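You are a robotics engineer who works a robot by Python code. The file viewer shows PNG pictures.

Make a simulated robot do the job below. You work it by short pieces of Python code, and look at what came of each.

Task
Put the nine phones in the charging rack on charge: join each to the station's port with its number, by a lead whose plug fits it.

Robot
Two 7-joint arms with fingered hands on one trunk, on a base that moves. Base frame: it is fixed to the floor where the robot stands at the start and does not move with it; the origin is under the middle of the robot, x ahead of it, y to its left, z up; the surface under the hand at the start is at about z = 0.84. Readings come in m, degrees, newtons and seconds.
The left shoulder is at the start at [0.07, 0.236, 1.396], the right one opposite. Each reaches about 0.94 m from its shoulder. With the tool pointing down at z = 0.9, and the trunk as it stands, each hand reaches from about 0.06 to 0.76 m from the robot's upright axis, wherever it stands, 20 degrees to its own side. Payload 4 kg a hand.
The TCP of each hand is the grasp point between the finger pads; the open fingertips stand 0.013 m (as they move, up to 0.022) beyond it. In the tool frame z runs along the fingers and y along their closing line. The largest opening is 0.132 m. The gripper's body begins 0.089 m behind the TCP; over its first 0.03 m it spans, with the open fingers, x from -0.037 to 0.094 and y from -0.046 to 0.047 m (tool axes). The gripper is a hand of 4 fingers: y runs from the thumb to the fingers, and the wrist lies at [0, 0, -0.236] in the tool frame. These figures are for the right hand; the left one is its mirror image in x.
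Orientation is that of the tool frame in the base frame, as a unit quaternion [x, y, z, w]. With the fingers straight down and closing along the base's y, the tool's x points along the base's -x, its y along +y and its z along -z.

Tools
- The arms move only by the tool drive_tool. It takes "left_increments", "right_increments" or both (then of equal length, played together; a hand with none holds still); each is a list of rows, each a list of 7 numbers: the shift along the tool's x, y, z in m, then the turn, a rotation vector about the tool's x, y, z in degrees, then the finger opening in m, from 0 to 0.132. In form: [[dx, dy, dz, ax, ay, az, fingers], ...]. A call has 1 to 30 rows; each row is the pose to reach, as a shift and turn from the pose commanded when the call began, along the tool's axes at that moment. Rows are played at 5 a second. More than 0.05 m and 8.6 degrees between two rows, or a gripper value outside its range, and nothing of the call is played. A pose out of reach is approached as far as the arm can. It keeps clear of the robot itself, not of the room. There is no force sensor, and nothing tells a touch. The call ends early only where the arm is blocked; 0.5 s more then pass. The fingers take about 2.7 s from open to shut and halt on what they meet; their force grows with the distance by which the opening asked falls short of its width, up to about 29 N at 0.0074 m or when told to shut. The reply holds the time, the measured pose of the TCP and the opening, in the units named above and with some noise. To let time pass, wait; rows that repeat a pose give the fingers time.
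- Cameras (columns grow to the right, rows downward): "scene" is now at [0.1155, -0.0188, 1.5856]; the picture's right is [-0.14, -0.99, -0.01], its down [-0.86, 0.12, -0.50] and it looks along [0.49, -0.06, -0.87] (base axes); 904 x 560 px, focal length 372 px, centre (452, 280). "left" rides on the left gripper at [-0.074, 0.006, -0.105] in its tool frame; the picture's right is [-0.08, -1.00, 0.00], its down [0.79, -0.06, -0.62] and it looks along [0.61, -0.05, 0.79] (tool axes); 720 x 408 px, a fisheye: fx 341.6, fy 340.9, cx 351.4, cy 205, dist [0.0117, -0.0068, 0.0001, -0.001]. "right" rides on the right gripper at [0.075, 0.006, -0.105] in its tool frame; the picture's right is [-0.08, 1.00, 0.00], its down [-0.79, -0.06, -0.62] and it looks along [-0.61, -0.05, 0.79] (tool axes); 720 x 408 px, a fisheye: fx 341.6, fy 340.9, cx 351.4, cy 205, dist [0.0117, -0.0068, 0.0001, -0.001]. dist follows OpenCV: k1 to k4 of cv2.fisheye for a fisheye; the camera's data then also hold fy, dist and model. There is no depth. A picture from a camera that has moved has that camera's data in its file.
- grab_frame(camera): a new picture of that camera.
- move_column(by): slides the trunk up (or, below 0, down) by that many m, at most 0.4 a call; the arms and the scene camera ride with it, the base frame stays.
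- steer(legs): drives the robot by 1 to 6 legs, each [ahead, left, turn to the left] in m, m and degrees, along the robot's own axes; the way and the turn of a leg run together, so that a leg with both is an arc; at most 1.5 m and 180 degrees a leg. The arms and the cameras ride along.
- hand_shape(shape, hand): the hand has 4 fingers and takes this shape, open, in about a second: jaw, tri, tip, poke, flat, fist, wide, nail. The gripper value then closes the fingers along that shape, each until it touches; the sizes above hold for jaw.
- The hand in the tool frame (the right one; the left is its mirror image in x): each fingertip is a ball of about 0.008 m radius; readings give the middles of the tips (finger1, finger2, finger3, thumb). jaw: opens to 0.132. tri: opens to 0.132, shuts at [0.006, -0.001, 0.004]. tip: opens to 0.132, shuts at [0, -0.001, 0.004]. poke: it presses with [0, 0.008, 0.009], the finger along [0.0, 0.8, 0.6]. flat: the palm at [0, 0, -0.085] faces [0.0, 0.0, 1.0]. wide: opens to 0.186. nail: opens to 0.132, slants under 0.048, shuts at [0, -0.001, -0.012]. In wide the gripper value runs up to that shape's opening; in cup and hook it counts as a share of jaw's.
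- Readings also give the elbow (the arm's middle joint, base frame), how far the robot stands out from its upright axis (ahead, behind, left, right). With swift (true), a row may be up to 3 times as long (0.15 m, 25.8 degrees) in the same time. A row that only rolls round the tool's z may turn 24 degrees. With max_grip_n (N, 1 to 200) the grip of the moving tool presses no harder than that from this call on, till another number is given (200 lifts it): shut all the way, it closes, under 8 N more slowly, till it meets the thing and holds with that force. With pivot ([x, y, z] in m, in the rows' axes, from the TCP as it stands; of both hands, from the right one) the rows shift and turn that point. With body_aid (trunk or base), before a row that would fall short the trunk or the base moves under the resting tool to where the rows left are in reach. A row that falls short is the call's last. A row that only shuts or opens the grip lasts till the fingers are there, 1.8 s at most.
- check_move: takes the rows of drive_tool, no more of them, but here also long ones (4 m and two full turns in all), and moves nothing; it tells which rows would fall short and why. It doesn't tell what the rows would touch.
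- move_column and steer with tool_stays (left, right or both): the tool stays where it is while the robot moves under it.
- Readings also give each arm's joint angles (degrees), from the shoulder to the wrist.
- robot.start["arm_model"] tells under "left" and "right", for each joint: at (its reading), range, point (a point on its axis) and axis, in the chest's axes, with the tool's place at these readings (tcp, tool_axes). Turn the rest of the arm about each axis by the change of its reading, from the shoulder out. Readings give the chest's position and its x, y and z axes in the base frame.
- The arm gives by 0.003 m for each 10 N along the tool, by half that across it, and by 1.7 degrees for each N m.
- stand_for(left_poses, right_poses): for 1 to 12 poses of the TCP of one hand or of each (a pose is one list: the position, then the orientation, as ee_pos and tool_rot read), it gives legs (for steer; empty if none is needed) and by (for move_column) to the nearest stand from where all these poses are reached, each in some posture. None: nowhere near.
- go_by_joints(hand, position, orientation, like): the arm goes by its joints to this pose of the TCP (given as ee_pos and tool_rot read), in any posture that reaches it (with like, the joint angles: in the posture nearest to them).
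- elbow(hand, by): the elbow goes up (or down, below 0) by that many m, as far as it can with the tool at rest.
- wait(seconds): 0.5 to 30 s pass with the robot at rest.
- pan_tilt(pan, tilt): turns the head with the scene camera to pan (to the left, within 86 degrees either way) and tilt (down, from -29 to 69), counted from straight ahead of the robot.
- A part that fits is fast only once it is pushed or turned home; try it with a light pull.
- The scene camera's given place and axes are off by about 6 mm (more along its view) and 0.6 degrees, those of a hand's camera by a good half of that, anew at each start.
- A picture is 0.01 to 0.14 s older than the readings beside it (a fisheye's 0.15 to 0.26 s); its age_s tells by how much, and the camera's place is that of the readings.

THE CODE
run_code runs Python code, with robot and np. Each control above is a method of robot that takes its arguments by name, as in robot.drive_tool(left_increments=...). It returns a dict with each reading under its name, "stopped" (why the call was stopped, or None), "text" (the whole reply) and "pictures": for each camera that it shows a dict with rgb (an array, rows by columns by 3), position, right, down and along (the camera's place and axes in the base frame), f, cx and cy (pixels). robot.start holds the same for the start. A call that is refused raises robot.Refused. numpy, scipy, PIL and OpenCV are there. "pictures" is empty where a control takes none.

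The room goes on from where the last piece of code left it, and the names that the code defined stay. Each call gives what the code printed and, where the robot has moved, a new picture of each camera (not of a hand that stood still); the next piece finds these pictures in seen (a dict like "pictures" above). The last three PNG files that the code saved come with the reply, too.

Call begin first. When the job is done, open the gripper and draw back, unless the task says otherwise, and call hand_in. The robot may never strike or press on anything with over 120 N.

Request:
begin()

```text
The code runs in /workdir/runs/start0.
time: 0.0
left_ee_pos: [0.46, 0.1493, 1.1323]
left_tool_rot: [-0.001, 1.0, 0.001, 0.0]
left_finger_gap: 0.1315
left_shape: jaw
left_fingertips: [[-0.0221, 0.074, 0.005], [-0.0006, 0.0739, 0.0045], [0.0227, 0.0733, 0.0044], [0.0005, -0.0763, 0.0046]]
left_joint angles: [109.6, 36.3, -106.1, 116.8, -78.9, 12.2, -100.5]
left_elbow: [0.3545, 0.4143, 1.4863]
right_ee_pos: [0.5265, -0.1832, 1.1242]
right_tool_rot: [0.0, 1.0, 0.0, 0.001]
right_finger_gap: 0.1316
right_shape: jaw
right_fingertips: [[0.0239, 0.0744, 0.005], [0.0003, 0.0744, 0.0047], [-0.023, 0.0737, 0.0049], [0.0001, -0.0751, 0.0037]]
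right_joint angles: [104.0, 34.6, -102.5, 100.5, -83.8, 10.4, 65.3]
right_elbow: [0.3662, -0.4074, 1.4629]
trunk travel left (down, up): [-0.875, 0.065]
robot x, y, heading: [-0.0018, 0.0012, 0.1]
stands out: [0.577, 0.288, 0.481, 0.49]
chest position: [-0.0019, -0.0081, 1.3959]
chest axes: [[1.0, 0.0, 0.0019], [0.0, 1.0, 0.0058], [-0.0019, -0.0058, 1.0]]
head pan, tilt: [-8.0, 60.3]
at 0 s; pictures: scene, right, left
```

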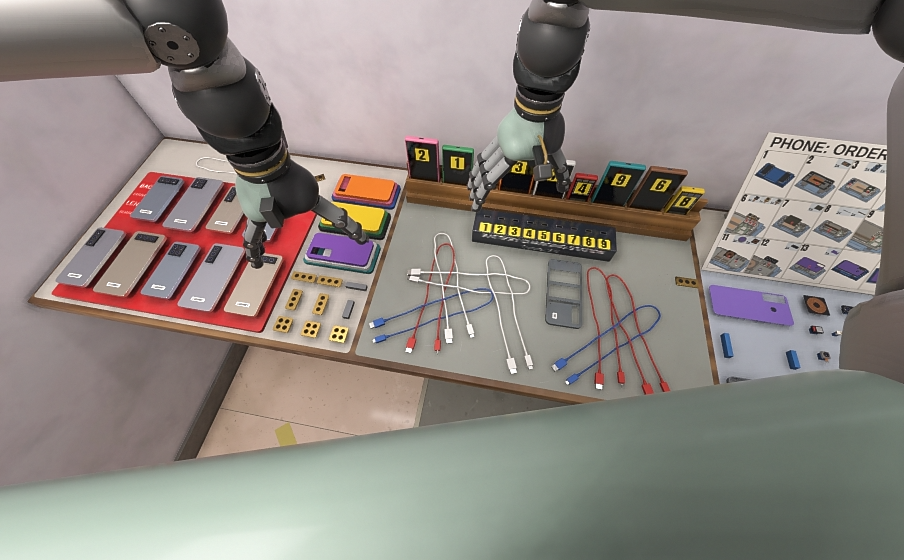

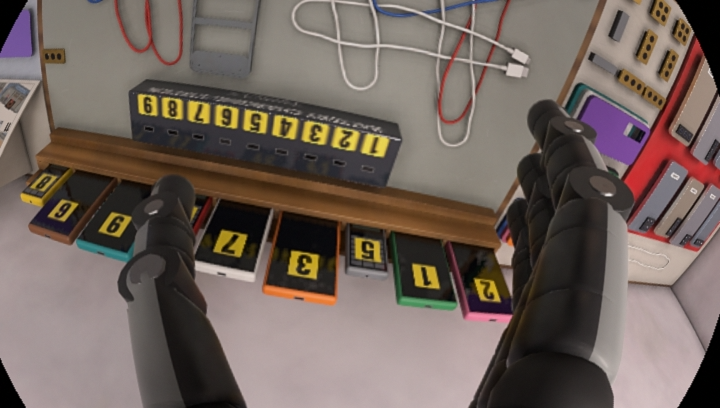

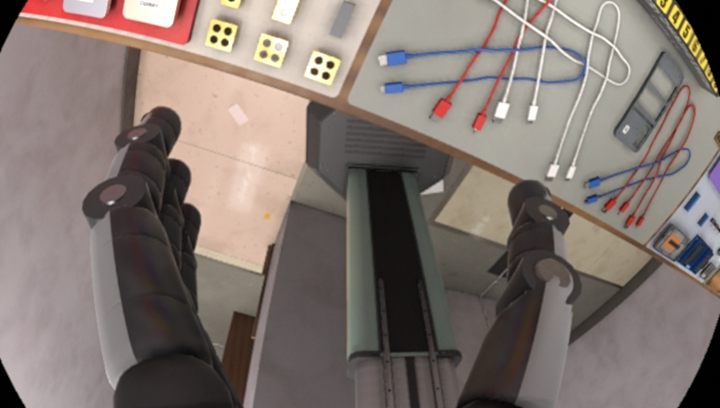

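```python
import numpy as np, cv2, json
from PIL import Image
print(robot.start.keys())
for k,v in robot.start.items():
    if k not in ('pictures','text'): print(k, v)
for k,p in robot.start['pictures'].items():
    print(k,{a:(b if a!='rgb' else b.shape) for a,b in p.items()})
im=robot.start['pictures']['scene']['rgb']
Image.fromarray(im[120:420,340:740]).resize((1600,1200),Image.LANCZOS).save('a.png')
print([m for m in dir(robot) if not m.startswith('_')])
```

```text
dict_keys(['stopped', 'text', 'time', 'left_ee_pos', 'left_tool_rot', 'left_finger_gap', 'left_shape', 'left_fingertips', 'left_joint angles', 'left_elbow', 'right_ee_pos', 'right_tool_rot', 'right_finger_gap', 'right_shape', 'right_fingertips', 'right_joint angles', 'right_elbow', 'trunk travel left (down, up)', 'robot x, y, heading', 'stands out', 'chest position', 'chest axes', 'head pan, tilt', 'pictures', 'arm_model'])
stopped None
time 0.0
left_ee_pos [0.46, 0.1493, 1.1323]
left_tool_rot [-0.001, 1.0, 0.001, 0.0]
left_finger_gap 0.1315
left_shape jaw
left_fingertips [[-0.0221, 0.074, 0.005], [-0.0006, 0.0739, 0.0045], [0.0227, 0.0733, 0.0044], [0.0005, -0.0763, 0.0046]]
left_joint angles [109.6, 36.3, -106.1, 116.8, -78.9, 12.2, -100.5]
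left_elbow [0.3545, 0.4143, 1.4863]
right_ee_pos [0.5265, -0.1832, 1.1242]
right_tool_rot [0.0, 1.0, 0.0, 0.001]
right_finger_gap 0.1316
right_shape jaw
right_fingertips [[0.0239, 0.0744, 0.005], [0.0003, 0.0744, 0.0047], [-0.023, 0.0737, 0.0049], [0.0001, -0.0751, 0.0037]]
right_joint angles [104.0, 34.6, -102.5, 100.5, -83.8, 10.4, 65.3]
right_elbow [0.3662, -0.4074, 1.4629]
trunk travel left (down, up) [-0.875, 0.065]
robot x, y, heading [-0.0018, 0.0012, 0.1]
stands out [0.577, 0.288, 0.481, 0.49]
chest position [-0.0019, -0.0081, 1.3959]
chest axes [[1.0, 0.0, 0.0019], [0.0, 1.0, 0.0058], [-0.0019, -0.0058, 1.0]]
head pan, tilt [-8.0, 60.3]
arm_model {'left': {'at': [109.62, 36.26, -106.07, 116.79, -78.85, 12.24, -100.47], 'range': [[-66.0, 170.0], [-23.0, 147.0], [-147.0, 147.0], [2.0, 144.0], [-84.0, 84.0], [-115.0, 115.0], [-172.0, 172.0]], 'point': [[0.0727, 0.1703, -0.0017], [0.0727, 0.2436, -0.0021], [0.1519, 0.3054, 0.0256], [0.3564, 0.4252, 0.0881], [0.4477, 0.1621, 0.0444], [0.4638, 0.1643, -0.0324], [0.4637, 0.1637, -0.0874]], 'axis': [[0.0, -1.0, 0.0058], [-0.3339, 0.0054, 0.9426], [-0.76, -0.5931, -0.2658], [0.1665, 0.2177, -0.9617], [-0.9616, -0.18, -0.2072], [-0.1819, 0.9833, -0.0099], [0.003, 0.0107, 0.9999]], 'slides': [False, False, False, False, False, False, False], 'tcp': [0.4631, 0.1618, -0.2687], 'tool_axes': [[-1.0, -0.0002, 0.003], [-0.0002, 0.9999, -0.0106], [-0.003, -0.0107, -0.9999]]}, 'right': {'at': [104.01, 34.58, -102.49, 100.52, -83.81, 10.42, 65.25], 'range': [[-66.0, 170.0], [-23.0, 147.0], [-147.0, 147.0], [2.0, 144.0], [-84.0, 84.0], [-115.0, 115.0], [-172.0, 172.0]], 'point': [[0.0727, -0.1542, 0.0002], [0.0727, -0.2275, 0.0006], [0.156, -0.2865, 0.0216], [0.3688, -0.399, 0.0679], [0.5185, -0.1616, 0.0409], [0.5312, -0.1684, -0.0362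], [0.531, -0.169, -0.0912]], 'axis': [[0.0, -1.0, 0.0058], [0.2402, -0.0056, -0.9707], [0.7992, -0.5664, 0.201], [-0.1154, 0.1836, 0.9762], [0.8935, -0.4103, 0.1828], [0.4191, 0.9079, -0.0108], [-0.0027, -0.0107, -0.9999]], 'slides': [False, False, False, False, False, False, False], 'tcp': [0.5305, -0.1709, -0.2726], 'tool_axes': [[-1.0, 0.0006, 0.0027], [0.0006, 0.9999, -0.0107], [-0.0027, -0.0107, -0.9999]]}}
scene {'position': array([ 0.1155, -0.0188,  1.5856]), 'right': array([-0.1389, -0.9903, -0.006 ]), 'down': array([-0.8591,  0.1235, -0.4966]), 'along': array([ 0.4925, -0.0638, -0.868 ]), 'f': 371.9, 'cx': 452.0, 'cy': 280.0, 'age_s': 0.018, 'rgb': (560, 904, 3)}
right {'position': array([ 0.4511, -0.1763,  1.2296]), 'right': array([7.690e-02, 9.971e-01, 5.000e-04]), 'down': array([ 0.7835, -0.0608,  0.6184]), 'along': array([ 0.6166, -0.0472, -0.7859]), 'f': 341.6, 'cx': 351.4, 'cy': 205.0, 'fy': 340.9, 'dist': array([ 0.0117, -0.0068,  0.0001, -0.001 ]), 'model': 'fisheye', 'age_s': 0.193, 'rgb': (408, 720, 3)}
left {'position': array([0.5334, 0.1551, 1.2375]), 'right': array([ 0.0774, -0.997 ,  0.    ]), 'down': array([-0.7852, -0.061 ,  0.6164]), 'along': array([-0.6145, -0.0477, -0.7875]), 'f': 341.6, 'cx': 351.4, 'cy': 205.0, 'fy': 340.9, 'dist': array([ 0.0117, -0.0068,  0.0001, -0.001 ]), 'model': 'fisheye', 'age_s': 0.241, 'rgb': (408, 720, 3)}
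['Refused', 'start']
at 0 s; pictures: a.png
```

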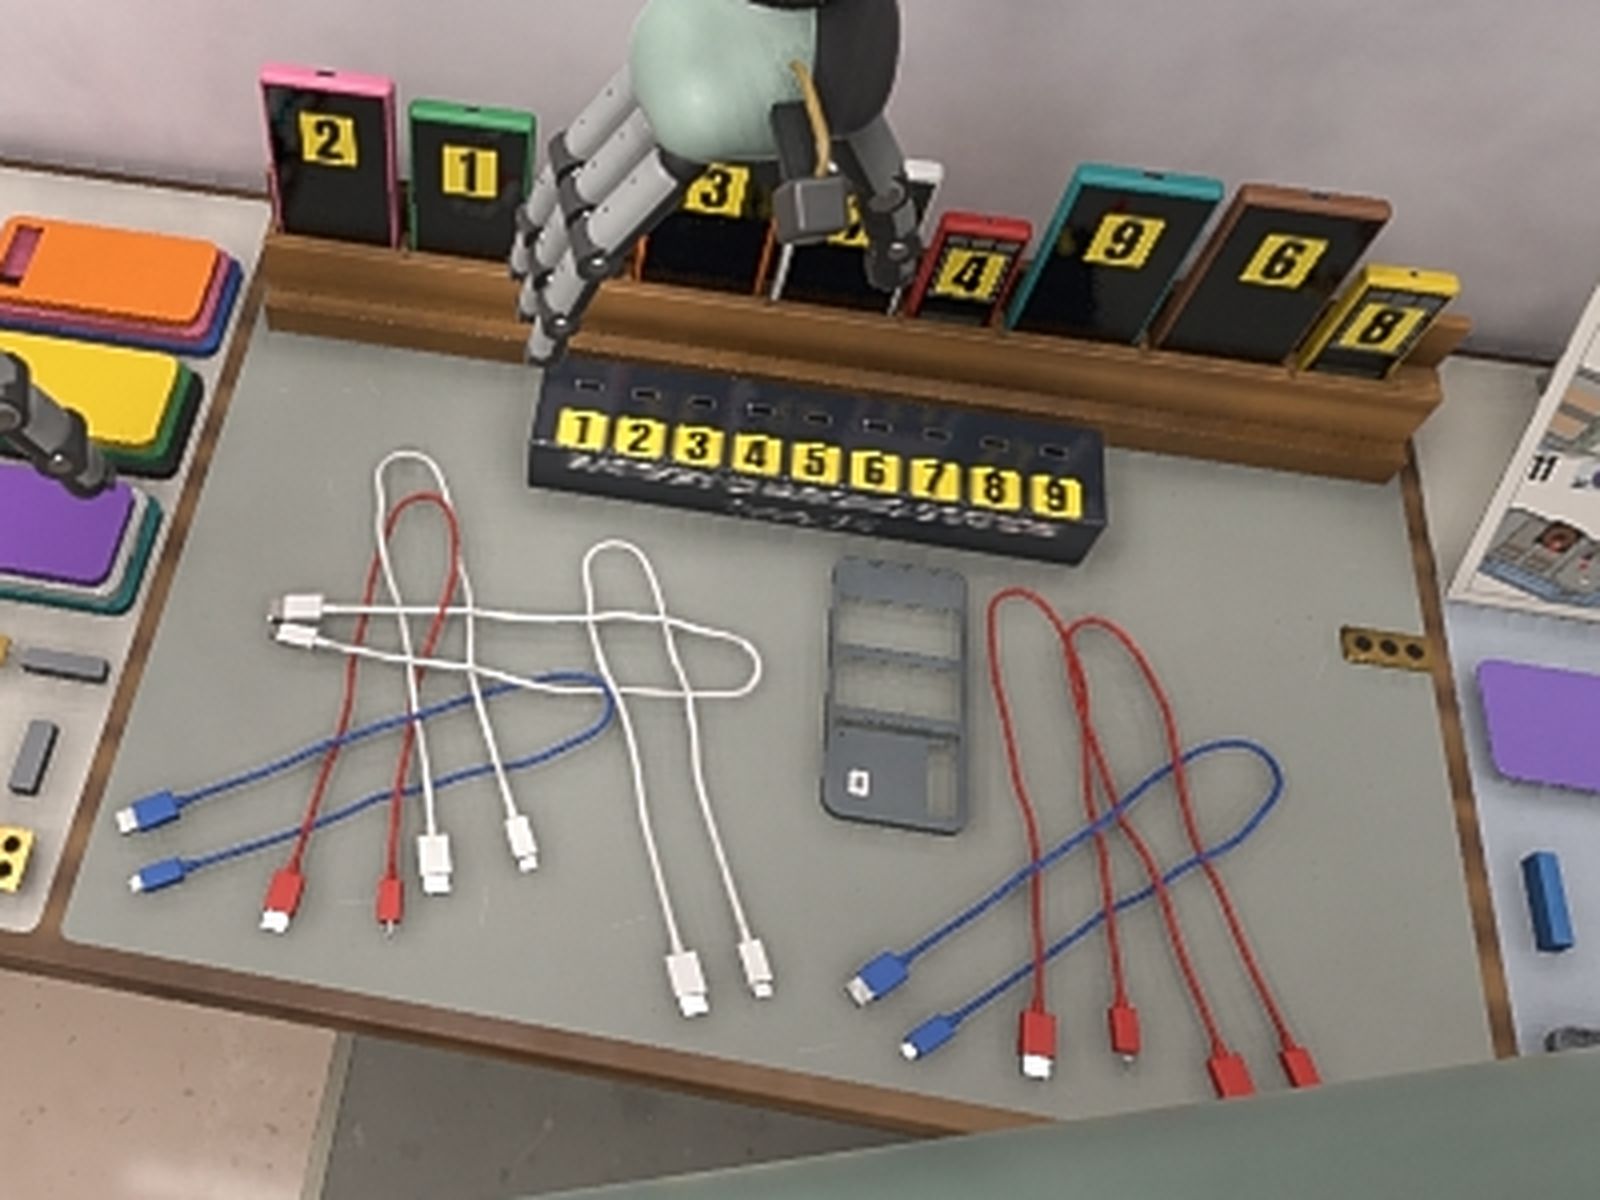

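```python
import time, os
print(os.getcwd())
src = r'''
import numpy as np, cv2, json, time, pickle
from PIL import Image, ImageDraw
from scipy.spatial.transform import Rotation as Rot
from scipy.optimize import least_squares
np.set_printoptions(precision=4, suppress=True, linewidth=160)
def unit(v):
    v=np.asarray(v,float); return v/np.linalg.norm(v)
def camR(c):
    M=np.array([c['right'],c['down'],c['along']],float).T
    u,s,vt=np.linalg.svd(M); return u@vt
def ray_c(c,uv):
    uv=np.asarray(uv,float).reshape(-1,2)
    if c.get('model')=='fisheye':
        x=(uv[:,0]-c['cx'])/c['f']; y=(uv[:,1]-c['cy'])/c['fy']
        td=np.hypot(x,y); k=c['dist']; t=td.copy()
        for _ in range(8):
            t=td/(1+k[0]*t**2+k[1]*t**4+k[2]*t**6+k[3]*t**8)
        s=np.sin(t)/np.maximum(td,1e-9)
        d=np.stack([x*s,y*s,np.cos(t)],1)
    else:
        d=np.stack([(uv[:,0]-c['cx'])/c['f'],(uv[:,1]-c['cy'])/c['f'],np.ones(len(uv))],1)
        d/=np.linalg.norm(d,axis=1)[:,None]
    return d
def ray(c,uv):
    d=ray_c(c,uv)@camR(c).T
    return d[0] if np.ndim(uv)==1 else d
def proj_c(c,q):
    if c.get('model')=='fisheye':
        r=np.hypot(q[:,0],q[:,1]); t=np.arctan2(r,q[:,2]); k=c['dist']
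        td=t*(1+k[0]*t**2+k[1]*t**4+k[2]*t**6+k[3]*t**8)
        s=td/np.maximum(r,1e-12)
        return np.stack([c['cx']+c['f']*q[:,0]*s,c['cy']+c['fy']*q[:,1]*s],1)
    return np.stack([c['cx']+c['f']*q[:,0]/q[:,2],c['cy']+c['f']*q[:,1]/q[:,2]],1)
def proj(c,P):
    P=np.asarray(P,float); q=(P.reshape(-1,3)-np.asarray(c['position']))@camR(c)
    uv=proj_c(c,q)
    return uv[0] if P.ndim==1 else uv
def onz(c,uv,z):
    d=ray(c,uv); o=np.asarray(c['position'])
    if d.ndim==1: return o+d*(z-o[2])/d[2]
    return o+d*((z-o[2])/d[:,2])[:,None]
def tri(obs):
    A=np.zeros((3,3)); b=np.zeros(3)
    for c,uv in obs:
        d=ray(c,np.asarray(uv,float)); M=np.eye(3)-np.outer(d,d); A+=M; b+=M@np.asarray(c['position'])
    P=np.linalg.solve(A,b)
    return P,[np.round(proj(c,P)-np.asarray(uv),1).tolist() for c,uv in obs]
def ortho(c,xr,yr,z,res=0.0005):
    # top view: up = +x, right = -y
    xs=np.arange(xr[1],xr[0],-res); ys=np.arange(yr[1],yr[0],-res)
    X,Y=np.meshgrid(xs,ys,indexing='ij')
    uv=proj(c,np.stack([X.ravel(),Y.ravel(),np.full(X.size,z)],1)).astype(np.float32)
    return cv2.remap(c['rgb'],uv[:,0].reshape(X.shape),uv[:,1].reshape(X.shape),cv2.INTER_CUBIC)
def crop(c,cx,cy,w,h,s,grid=10,marks=()):
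    im=c['rgb'] if isinstance(c,dict) else c
    x0=int(round(cx-w/2)); y0=int(round(cy-h/2))
    M=np.array([[s,0,(-x0+0.5)*s-0.5],[0,s,(-y0+0.5)*s-0.5]],float)
    o=cv2.warpAffine(im,M,(int(w*s),int(h*s)),flags=cv2.INTER_CUBIC)
    f=lambda u,v:(int(round((u-x0+0.5)*s-0.5)),int(round((v-y0+0.5)*s-0.5)))
    if grid:
        for u in range((x0//grid+1)*grid,x0+w,grid):
            p=f(u,0)[0]; cv2.line(o,(p,0),(p,6),(0,255,255),1); cv2.putText(o,str(u),(p-12,18),0,0.38,(0,255,255),1,cv2.LINE_AA)
        for v in range((y0//grid+1)*grid,y0+h,grid):
            p=f(0,v)[1]; cv2.line(o,(0,p),(6,p),(0,255,255),1); cv2.putText(o,str(v),(8,p+4),0,0.38,(0,255,255),1,cv2.LINE_AA)
    for m in marks:
        m=np.asarray(m,float)
        if m.ndim==1: cv2.drawMarker(o,f(*m),(0,255,0),cv2.MARKER_CROSS,9,1)
        else:
            for a,b in zip(m[:-1],m[1:]): cv2.line(o,f(*a),f(*b),(0,255,0),1,cv2.LINE_AA)
    return o
def save(im,name='a.png'):
    Image.fromarray(np.ascontiguousarray(im)).save(name)
'''
open('lib1.py','w').write(src); exec(src)
S=robot.start['pictures']
for n,uv in dict(matFL=(357,353),matFR=(715,400),matBL=(407,203),matBR=(692,238),white=(210,163),frame=(564,292)).items():
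    print(n,onz(S['scene'],uv,0.84))
print(tri([(S['scene'],(487,216)),(S['right'],(368,168))]))
print(tri([(S['scene'],(603,232)),(S['right'],(149,129))]))
print(tri([(S['scene'],(421,138)),(S['right'],(491,321))]))
print(tri([(S['scene'],(693,188)),(S['right'],(33,202))]))
save(ortho(S['scene'],(0.2,0.8),(-0.6,0.65),0.84,0.001))
```

```text
/workdir/runs/start0
matFL [0.3935 0.1463 0.84  ]
matFR [ 0.2    -0.5418  0.84  ]
matBL [0.7858 0.0109 0.84  ]
matBR [ 0.5724 -0.674   0.84  ]
white [1.0142 0.5518 0.84  ]
frame [ 0.4715 -0.3202  0.84  ]
(array([ 0.6501, -0.1722,  0.9155]), [[0.6, 0.7], [1.1, 1.5]])
(array([ 0.5777, -0.4253,  0.9022]), [[-0.6, 0.6], [-1.0, 1.0]])
(array([ 0.7912, -0.0411,  1.0326]), [[-0.3, 1.0], [-0.6, 1.7]])
(array([ 0.6123, -0.6144,  0.9782]), [[-0.2, 0.7], [-0.2, 1.1]])
at 0 s; pictures: a.png
```

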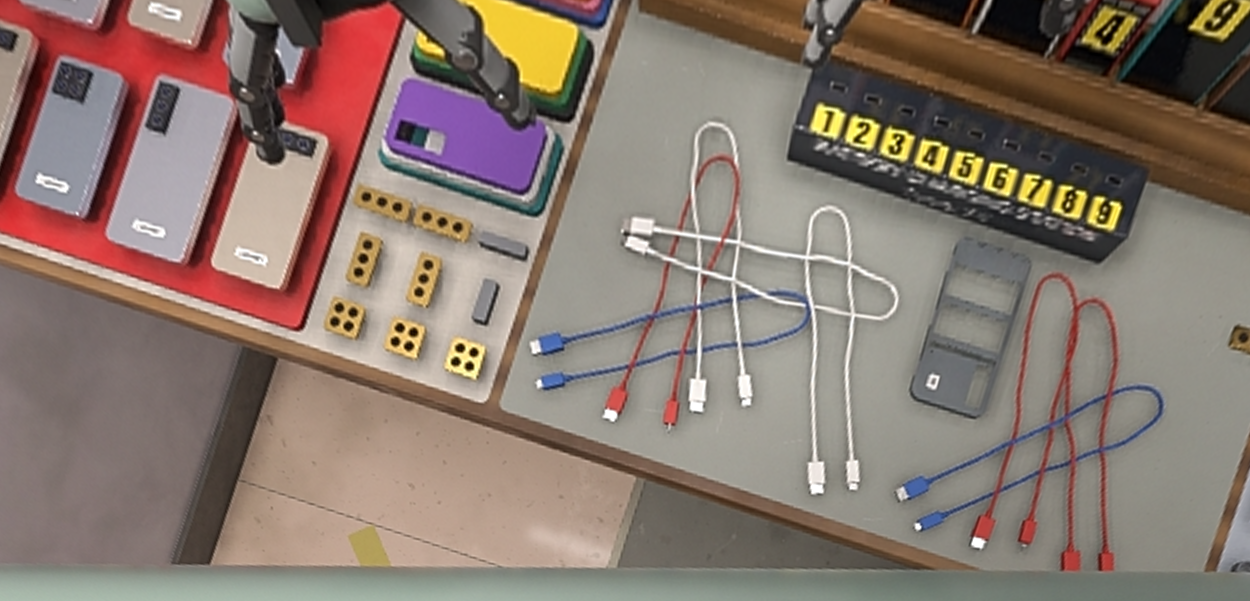

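```python
r=robot.pan_tilt(pan=35,tilt=40)
print(r['text'])
a=robot.grab_frame(camera='scene'); print(a.keys()); p1=a['pictures']['scene']
r=robot.pan_tilt(pan=-50,tilt=45)
p2=robot.grab_frame(camera='scene')['pictures']['scene']
save(p1['rgb'],'a.png'); save(p2['rgb'],'b.png')
r=robot.pan_tilt(pan=-16,tilt=48)
```

```text
time: 1.5
left_ee_pos: [0.4599, 0.1488, 1.1325]
left_tool_rot: [-0.001, 1.0, 0.001, 0.0]
left_finger_gap: 0.1315
left_shape: jaw
left_fingertips: [[-0.0221, 0.074, 0.005], [-0.0006, 0.0739, 0.0045], [0.0227, 0.0733, 0.0044], [0.0005, -0.0763, 0.0046]]
left_joint angles: [109.6, 36.2, -106.0, 116.8, -78.9, 12.2, -100.3]
left_elbow: [0.3532, 0.4156, 1.4877]
right_ee_pos: [0.5264, -0.1836, 1.1241]
right_tool_rot: [0.0, 1.0, 0.001, 0.001]
right_finger_gap: 0.1316
right_shape: jaw
right_fingertips: [[0.0239, 0.0744, 0.005], [0.0003, 0.0744, 0.0047], [-0.023, 0.0737, 0.0049], [0.0001, -0.0751, 0.0037]]
right_joint angles: [104.0, 34.7, -102.5, 100.6, -83.8, 10.4, 65.3]
right_elbow: [0.3653, -0.4068, 1.4655]
trunk travel left (down, up): [-0.875, 0.065]
robot x, y, heading: [-0.0018, 0.0012, 0.1]
stands out: [0.577, 0.288, 0.481, 0.49]
chest position: [-0.0019, -0.0081, 1.3959]
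chest axes: [[1.0, 0.0, 0.0019], [0.0, 1.0, 0.0058], [-0.0019, -0.0058, 1.0]]
head pan, tilt: [35.1, 40.0]
dict_keys(['stopped', 'text', 'taken', 'pictures'])
at 5 s; pictures: scene, a.png, b.png
```

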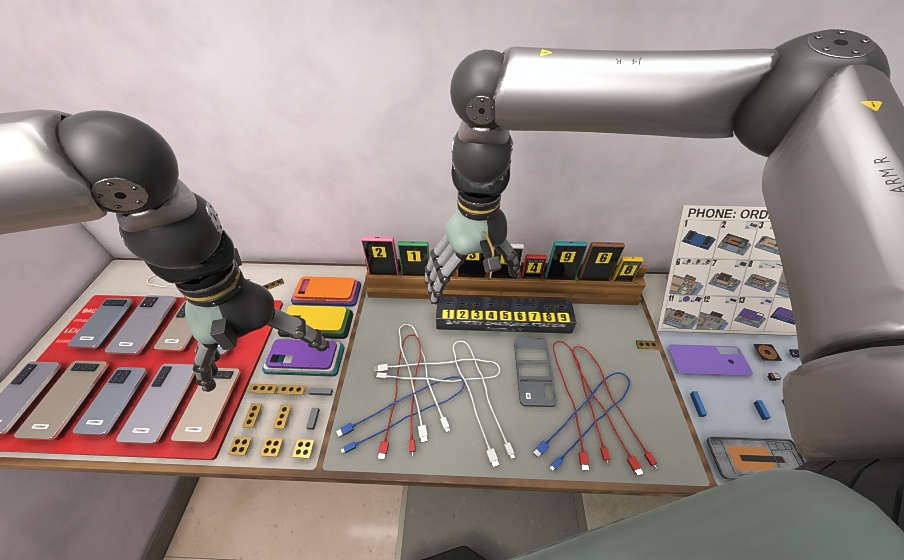

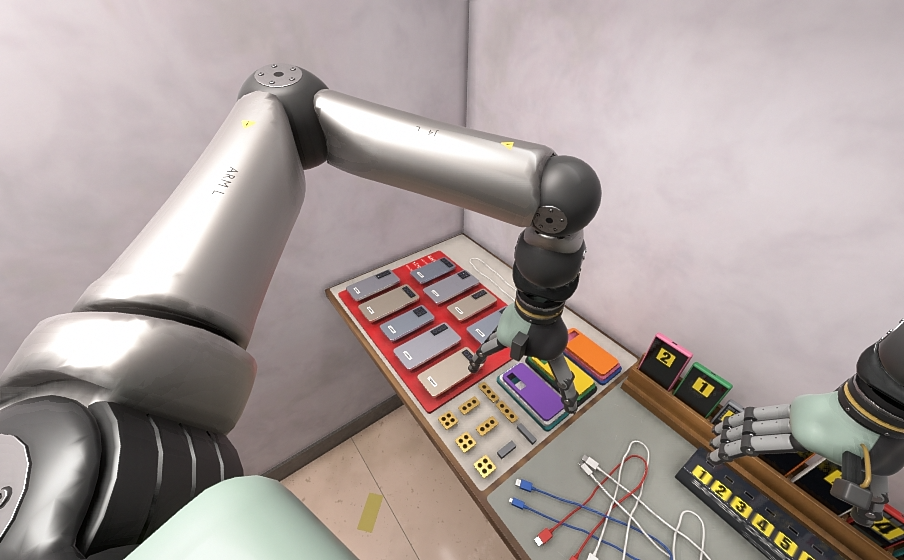

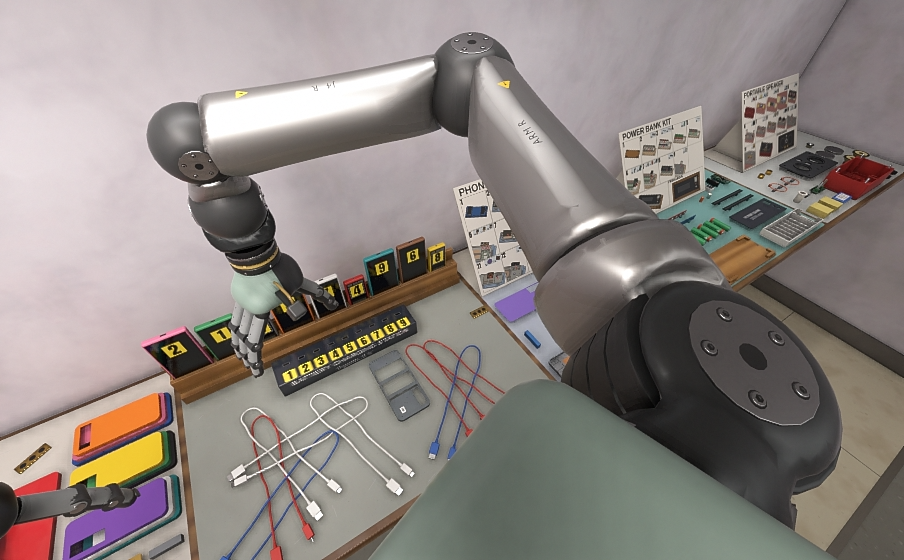

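```python
src = r'''
YAW=np.radians(-17.0)
RT=Rot.from_euler('z',YAW)
def B(p): return RT.apply(np.asarray(p,float))      # table -> base
def T(p): return RT.inv().apply(np.asarray(p,float)) # base -> table
R0=Rot.from_quat([0,1,0,0])
def ori(yaw=0,pitch=0,roll=0):
    # table frame; pitch>0: fingers swing forward(+X'); yaw about the vertical; roll about X' before the yaw
    return RT*Rot.from_euler('z',yaw,degrees=True)*Rot.from_euler('x',roll,degrees=True)*Rot.from_euler('y',-pitch,degrees=True)*R0
class St: pass
if 'st' not in globals():
    st=St(); st.r=None; st.cmd={}; st.g={}
def meas(h): return np.array(st.r[h+'_ee_pos']),Rot.from_quat(st.r[h+'_tool_rot'])
def upd(r,reset=()):
    st.r=r
    for h in reset: st.cmd[h]=meas(h)
    if r.get('stopped'): print('STOPPED:',r['stopped'])
    return r
def mkrows(h,way,step=0.04,astep=7.5):
    p0,r0=st.cmd[h]; p,r,g=p0,r0,st.g[h]; rows=[]
    for (q,s,g2) in way:
        q=p if q is None else np.asarray(q,float); s=r if s is None else s; g2=g if g2 is None else g2
        rv=(r.inv()*s).as_rotvec()
        n=max(1,int(np.ceil(max(np.linalg.norm(q-p)/step,np.degrees(np.linalg.norm(rv))/astep)-1e-9)))
        for i in range(1,n+1):
            rows.append((p+(q-p)*i/n,r*Rot.from_rotvec(rv*i/n),g+(g2-g)*i/n))
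        p,r,g=q,s,g2
    return rows
def rel(h,rows):
    p0,r0=st.cmd[h]
    return [[*map(float,r0.inv().apply(p-p0)),*map(float,(r0.inv()*r).as_rotvec(degrees=True)),float(np.clip(g,0,0.132))] for p,r,g in rows]
def play(rowsd,**kw):
    n=max(len(v) for v in rowsd.values())
    rowsd={h:v+[v[-1]]*(n-len(v)) for h,v in rowsd.items()}
    i=0
    while i<n:
        m=min(30,n-i)
        while any((st.cmd[h][1].inv()*x[1]).magnitude()>2.8 for h,v in rowsd.items() for x in v[i:i+m]): m-=1
        a={h+'_increments':rel(h,v[i:i+m]) for h,v in rowsd.items()}
        r=upd(robot.drive_tool(**a,**kw))
        bad=bool(r.get('stopped'))
        for h,v in rowsd.items():
            st.cmd[h]=v[i+m-1][:2]; st.g[h]=v[i+m-1][2]
            p,q=meas(h)
            if np.linalg.norm(p-st.cmd[h][0])>0.012 or (q.inv()*st.cmd[h][1]).magnitude()>0.08:
                print('OFF',h,T(p-st.cmd[h][0]),np.degrees((q.inv()*st.cmd[h][1]).magnitude())); bad=True
        if bad:
            print(r['text'].split('time:')[0][:600], r['text'].split('head pan')[-1][:600])
            for h in rowsd: st.cmd[h]=meas(h)
            return False
        i+=m
    return True
def path(h,way,step=0.04,astep=7.5,**kw):
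    # way points in the table frame
    return play({h:mkrows(h,[(None if p is None else B(p),r,g) for p,r,g in way],step,astep)},**kw)
def go(h,p=None,r=None,g=None,step=0.04,astep=7.5,**kw): return path(h,[(p,r,g)],step,astep,**kw)
def by(h,d,r=None,g=None,step=0.04,astep=7.5,**kw): return go(h,T(st.cmd[h][0])+np.asarray(d,float),r,g,step,astep,**kw)
def chk(h,way):
    rows=rel(h,[(st.cmd[h][0] if p is None else B(p),r,st.g[h]) for p,r,*_ in way])
    return robot.check_move(**{h+'_increments':rows})['text']
def show(hs=('left','right')):
    for h in ([hs] if isinstance(hs,str) else hs):
        p,q=meas(h)
        print(h,'T',T(p),'err mm',np.round(T(p-st.cmd[h][0])*1000,1),'deg',np.round(T((q*st.cmd[h][1].inv()).as_rotvec(degrees=True)),1),'gap',st.r[h+'_finger_gap'],'J',st.r[h+'_joint angles'],'elb',np.round(T(st.r[h+'_elbow']),2))
def toT(c):
    c=dict(c)
    for k in ('position','right','down','along'): c[k]=T(c[k])
    return c
def grab(cam):
    c=toT(robot.grab_frame(camera=cam)['pictures'][cam]); c['name']=cam
    c['tool']={h:(T(meas(h)[0]),RT.inv()*meas(h)[1]) for h in ('left','right')}
    return c
CAMP={'right':np.array([0.075,0.006,-0.105]),'left':np.array([-0.074,0.006,-0.105])}
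CAMA={'right':unit([-0.6166,-0.0472,0.7859]),'left':unit([0.6145,-0.0477,0.7875])}
def camgo_pose(h,cp,r): return np.asarray(cp,float)-T(r.apply(CAMP[h]))
'''
open('lib2.py','w').write(src); exec(src)
upd(robot.wait(seconds=0.5),('left','right')); st.g={'left':0.132,'right':0.132}
show()
S0=toT(S['scene'])
for n,uv in dict(matFL=(357,353),matFR=(715,400),matBL=(407,203),matBR=(692,238),white=(210,163),frame=(564,292),cornerBL=(165,139),cornerFL=(30,301)).items():
    print(n,onz(S0,uv,0.84))
r=ori(0,-38); p=camgo_pose('right',[0.45,0.13,1.11],r); print(p)
print(chk('right',[(p,r)]))
save(crop(p1,500,275,100,70,10))
```

```text
left T [0.3963 0.2768 1.1325] err mm [0. 0. 0.] deg [0. 0. 0.] gap 0.1315 J [109.6, 36.2, -106.0, 116.8, -78.9, 12.2, -100.3] elb [0.22 0.5  1.49]
right T [ 0.557  -0.0211  1.124 ] err mm [0. 0. 0.] deg [0. 0. 0.] gap 0.1316 J [104.0, 34.6, -102.5, 100.6, -83.7, 10.4, 65.3] elb [ 0.47 -0.28  1.47]
matFL [0.3335 0.2549 0.84  ]
matFR [ 0.3497 -0.4597  0.84  ]
matBL [0.7483 0.2402 0.84  ]
matBR [ 0.7445 -0.4772  0.84  ]
white [0.8086 0.8243 0.84  ]
frame [ 0.5445 -0.1683  0.84  ]
cornerBL [0.8824 1.005  0.84  ]
cornerFL [0.3368 1.0188 0.84  ]
[0.4445 0.124  0.9811]
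every row is in reach
right fingertips at the last pose, as now bent (base frame): [[0.463, 0.066, 0.99], [0.481, 0.06, 0.976], [0.498, 0.055, 0.962], [0.438, -0.082, 0.977]]
at 5 s; pictures: scene, a.png
```

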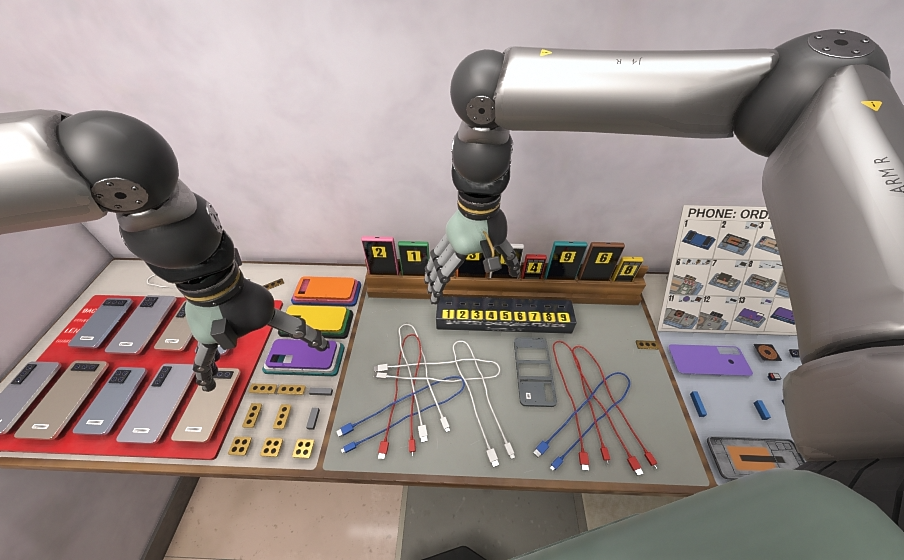

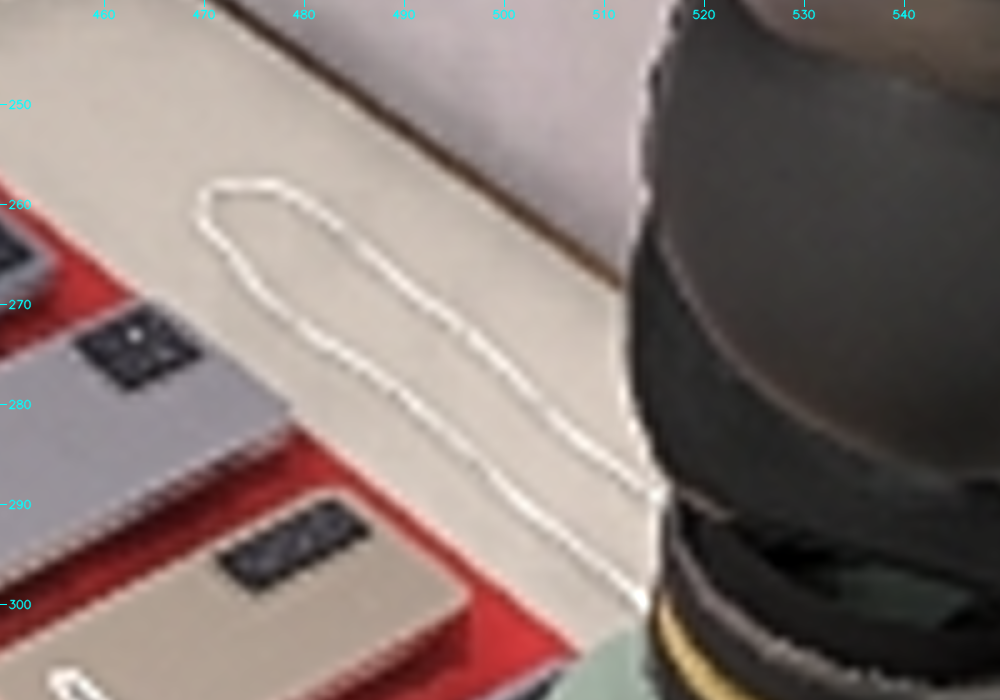

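```python
go('left',[0.35,0.45,1.15])
r=upd(robot.hand_shape(shape='nail',hand='right')); print(r['right_fingertips'], r['right_finger_gap'])
r=ori(0,-38); p=camgo_pose('right',[0.45,0.12,1.11],r)
go('right',p,r,0.10); show()
print(st.r['right_fingertips'])
V={}
V['a']=grab('right')
save(crop(V['a'],360,204,720,408,2,40))
```

```text
[[0.023, 0.101, -0.0095], [0.0003, 0.0744, 0.0047], [-0.0218, 0.1004, -0.0098], [0.0004, -0.0757, 0.0038]] 0.1317
left T [0.3458 0.4499 1.148 ] err mm [-4.2 -0.1 -2. ] deg [ 0.  -0.1 -0. ] gap 0.1315 J [126.9, 57.3, -126.8, 115.2, -77.6, 15.2, -126.7] elb [0.09 0.56 1.5 ]
right T [0.4434 0.1158 0.98  ] err mm [-1.   1.8 -1.1] deg [-0.1 -0.  -0.2] gap 0.0994 J [87.6, 1.3, -122.1, 58.0, -72.7, 51.0, 71.7] elb [ 0.46 -0.09  1.36]
[[0.0234, 0.1026, -0.0114], [-0.0001, 0.0584, 0.0051], [-0.0232, 0.1033, -0.0131], [-0.0004, -0.0605, 0.0042]]
at 10 s; pictures: scene, right, left, a.png
```

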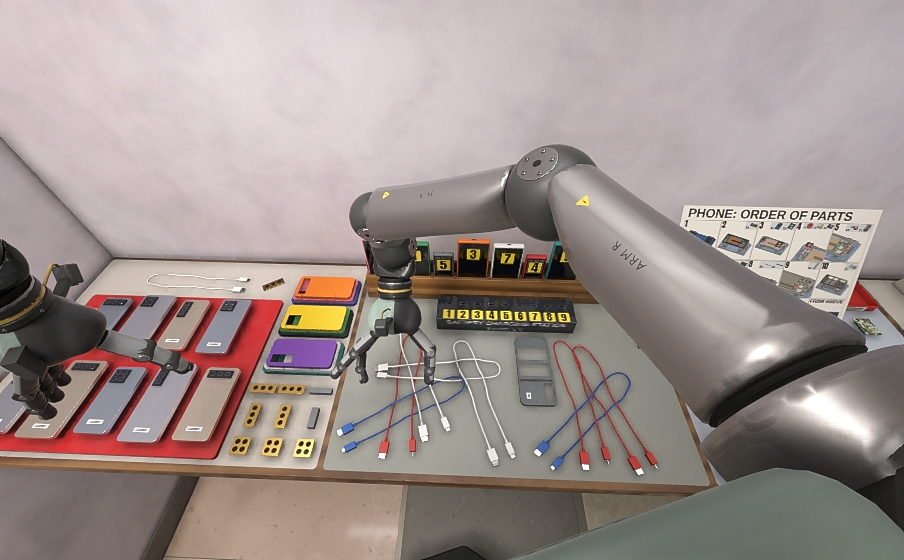

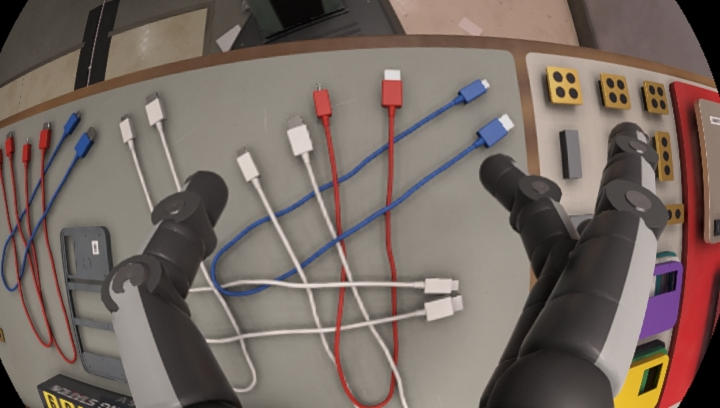

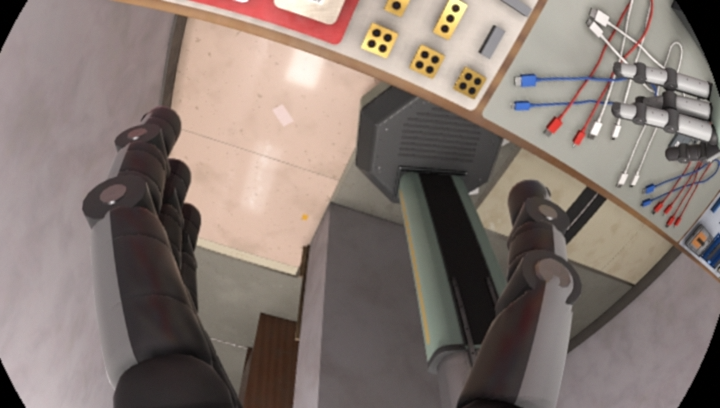

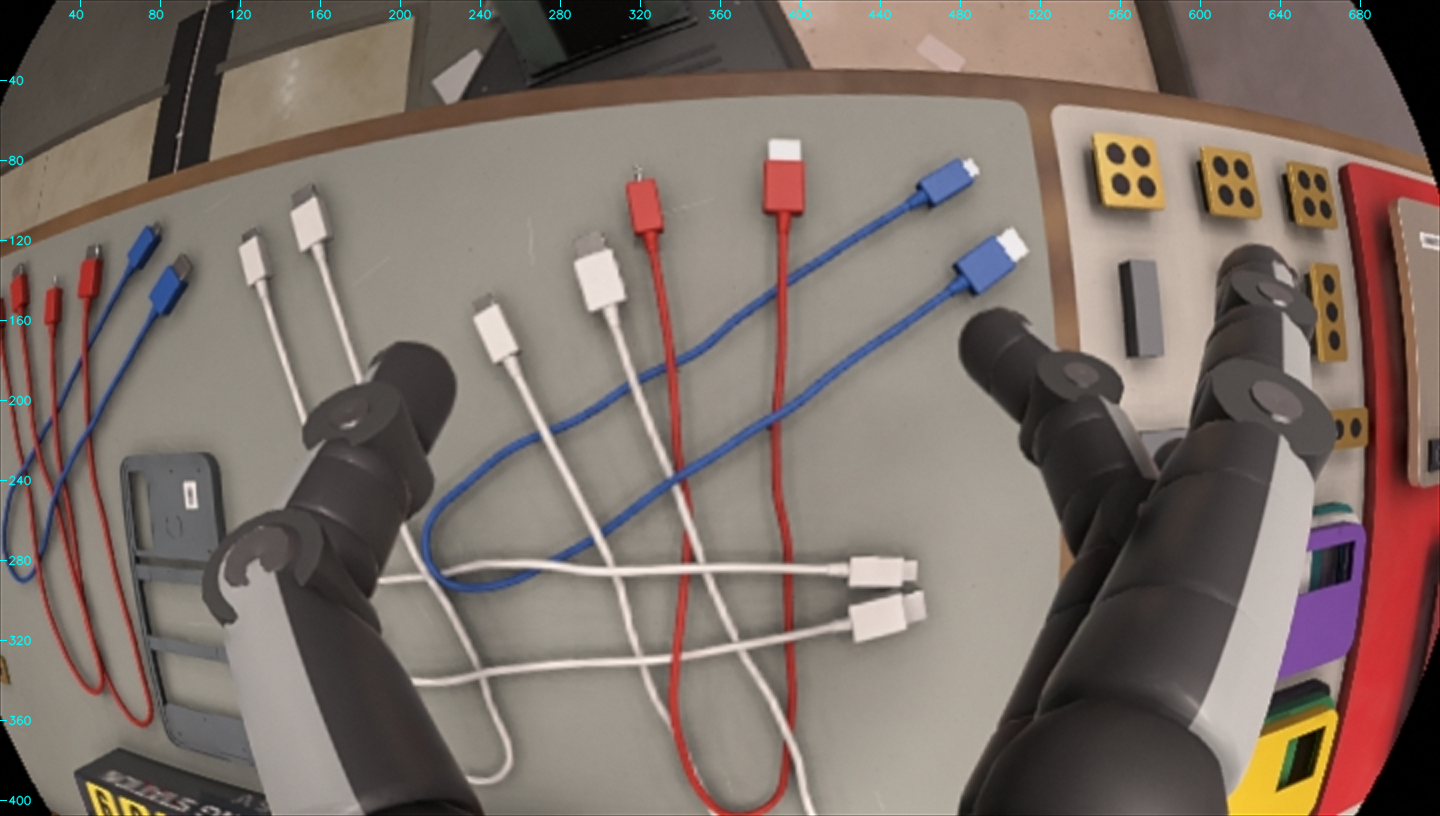

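```python
ims=[]
for sh in ('nail','tip','tri'):
    upd(robot.hand_shape(shape=sh,hand='right')); st.g['right']=0.132
    for g in (0.048,0.03,0.02,0.012,0.0):
        go('right',g=g); upd(robot.wait(seconds=0.5))
        print(sh,g,st.r['right_finger_gap'],st.r['right_fingertips'])
        if g in (0.03,0.012):
            c=grab('right'); ims.append(crop(c,360,260,400,290,1.5,0))
save(np.vstack([np.hstack(ims[0::2]),np.hstack(ims[1::2])]))
```

```text
nail 0.048 0.0487 [[0.0233, 0.1008, -0.0119], [0.0002, 0.0317, -0.0104], [-0.0226, 0.1017, -0.0106], [-0.0003, -0.0335, -0.0123]]
nail 0.03 0.0297 [[0.0234, 0.1032, -0.0122], [-0.0008, 0.0232, -0.011], [-0.0217, 0.1018, -0.012], [-0.0001, -0.0249, -0.0122]]
nail 0.02 0.0194 [[0.0234, 0.1032, -0.0122], [0.0001, 0.0182, -0.0116], [-0.0227, 0.1007, -0.0109], [0.0, -0.019, -0.0129]]
nail 0.012 0.0113 [[0.0235, 0.103, -0.0114], [-0.0003, 0.0139, -0.011], [-0.0236, 0.1003, -0.0101], [-0.0002, -0.0154, -0.013]]
nail 0.0 0.0 [[0.0229, 0.0924, -0.0041], [0.0006, 0.0046, -0.0122], [-0.0229, 0.0909, -0.0016], [-0.0003, -0.0065, -0.014]]
tip 0.048 0.0484 [[0.0226, 0.101, -0.0105], [-0.0001, 0.0318, 0.0045], [-0.0226, 0.1024, -0.0117], [0.0001, -0.0338, 0.0036]]
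tip 0.03 0.0279 [[0.0232, 0.102, -0.011], [0.0002, 0.0228, 0.0061], [-0.0226, 0.1031, -0.0113], [0.0006, -0.0253, 0.0043]]
tip 0.02 0.0185 [[0.0232, 0.101, -0.0107], [-0.0003, 0.0187, 0.0053], [-0.0233, 0.1015, -0.0113], [-0.0006, -0.0191, 0.0049]]
tip 0.012 0.0119 [[0.0232, 0.1003, -0.009], [0.0, 0.0141, 0.0055], [-0.0234, 0.1029, -0.0131], [0.0005, -0.0151, 0.0034]]
tip 0.0 0.0 [[0.0224, 0.0903, -0.0015], [-0.0004, 0.004, 0.0048], [-0.0233, 0.0924, -0.0026], [-0.0001, -0.0071, 0.0015]]
tri 0.048 0.0479 [[0.0229, 0.0321, 0.0051], [-0.0007, 0.0323, 0.0047], [-0.0236, 0.1006, -0.0096], [0.0002, -0.0331, 0.0044]]
tri 0.03 0.0298 [[0.023, 0.0227, 0.0052], [-0.0008, 0.0226, 0.0048], [-0.0234, 0.101, -0.0111], [-0.0006, -0.024, 0.0027]]
tri 0.02 0.0204 [[0.0234, 0.018, 0.0049], [0.0001, 0.0183, 0.0046], [-0.0233, 0.1022, -0.0131], [-0.0002, -0.0194, 0.0031]]
tri 0.012 0.0129 [[0.0227, 0.0128, 0.0045], [-0.0002, 0.013, 0.0052], [-0.0232, 0.1022, -0.0111], [0.0003, -0.0152, 0.0034]]
tri 0.0 0.0003 [[0.0228, -0.0147, -0.0053], [-0.0005, 0.0093, 0.0064], [-0.0226, 0.0878, -0.0013], [0.0001, -0.0021, 0.0006]]
at 43 s; pictures: scene, right, a.png
```

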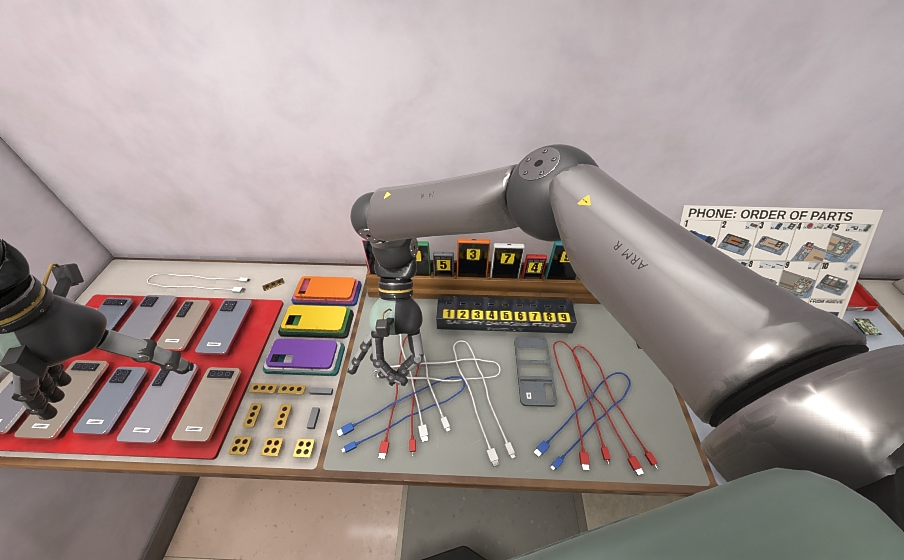

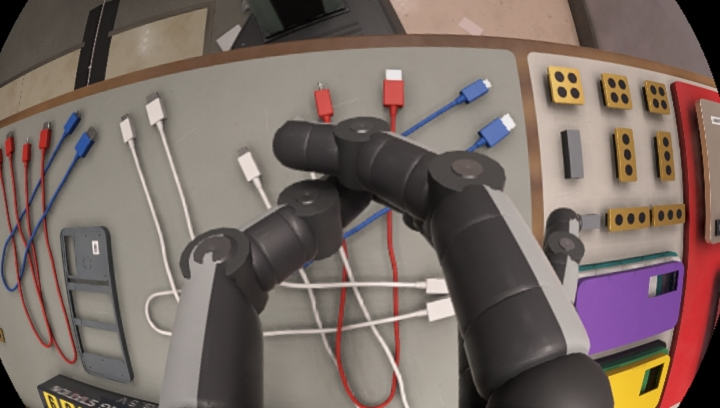

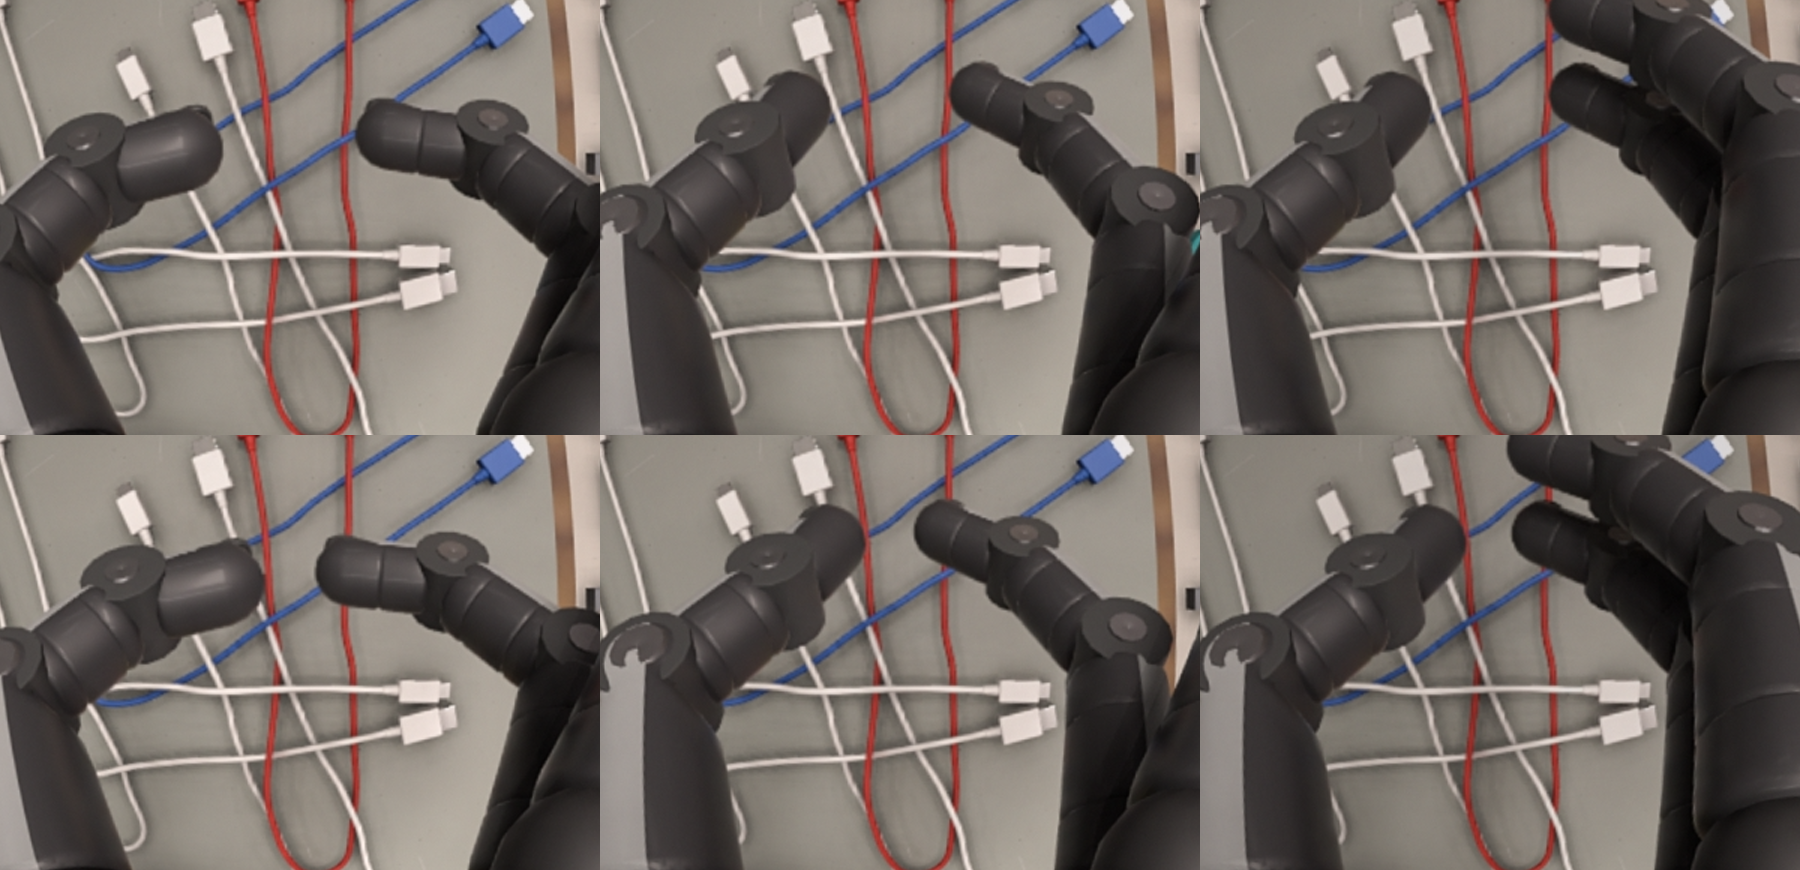

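```python
upd(robot.hand_shape(shape='tip',hand='right')); st.g['right']=0.132
r=ori(0,-38); 
go('right',camgo_pose('right',[0.43,-0.02,1.07],r),r); V['b']=grab('right')
go('right',camgo_pose('right',[0.43,-0.27,1.07],r),r); V['c']=grab('right')
go('right',[0.35,-0.42,1.12],ori(0,0))
r=ori(0,38); p=camgo_pose('left',[0.74,0.13,1.21],r); print(p)
print(chk('left',[([0.5,0.3,1.15],ori(0,10)),(p,r)]))
save(crop(V['c'],360,204,720,408,2,40))
```

```text
OFF right [ 0.0429  0.0815 -0.0976] 20.985494216174718
 , tilt: [-16.1, 48.1]
[0.7463 0.124  1.0817]
every row is in reach
left fingertips at the last pose, as now bent (base frame): [[0.791, -0.034, 1.09], [0.774, -0.029, 1.076], [0.757, -0.024, 1.062], [0.729, -0.172, 1.077]]
at 51 s; pictures: scene, right, a.png
```

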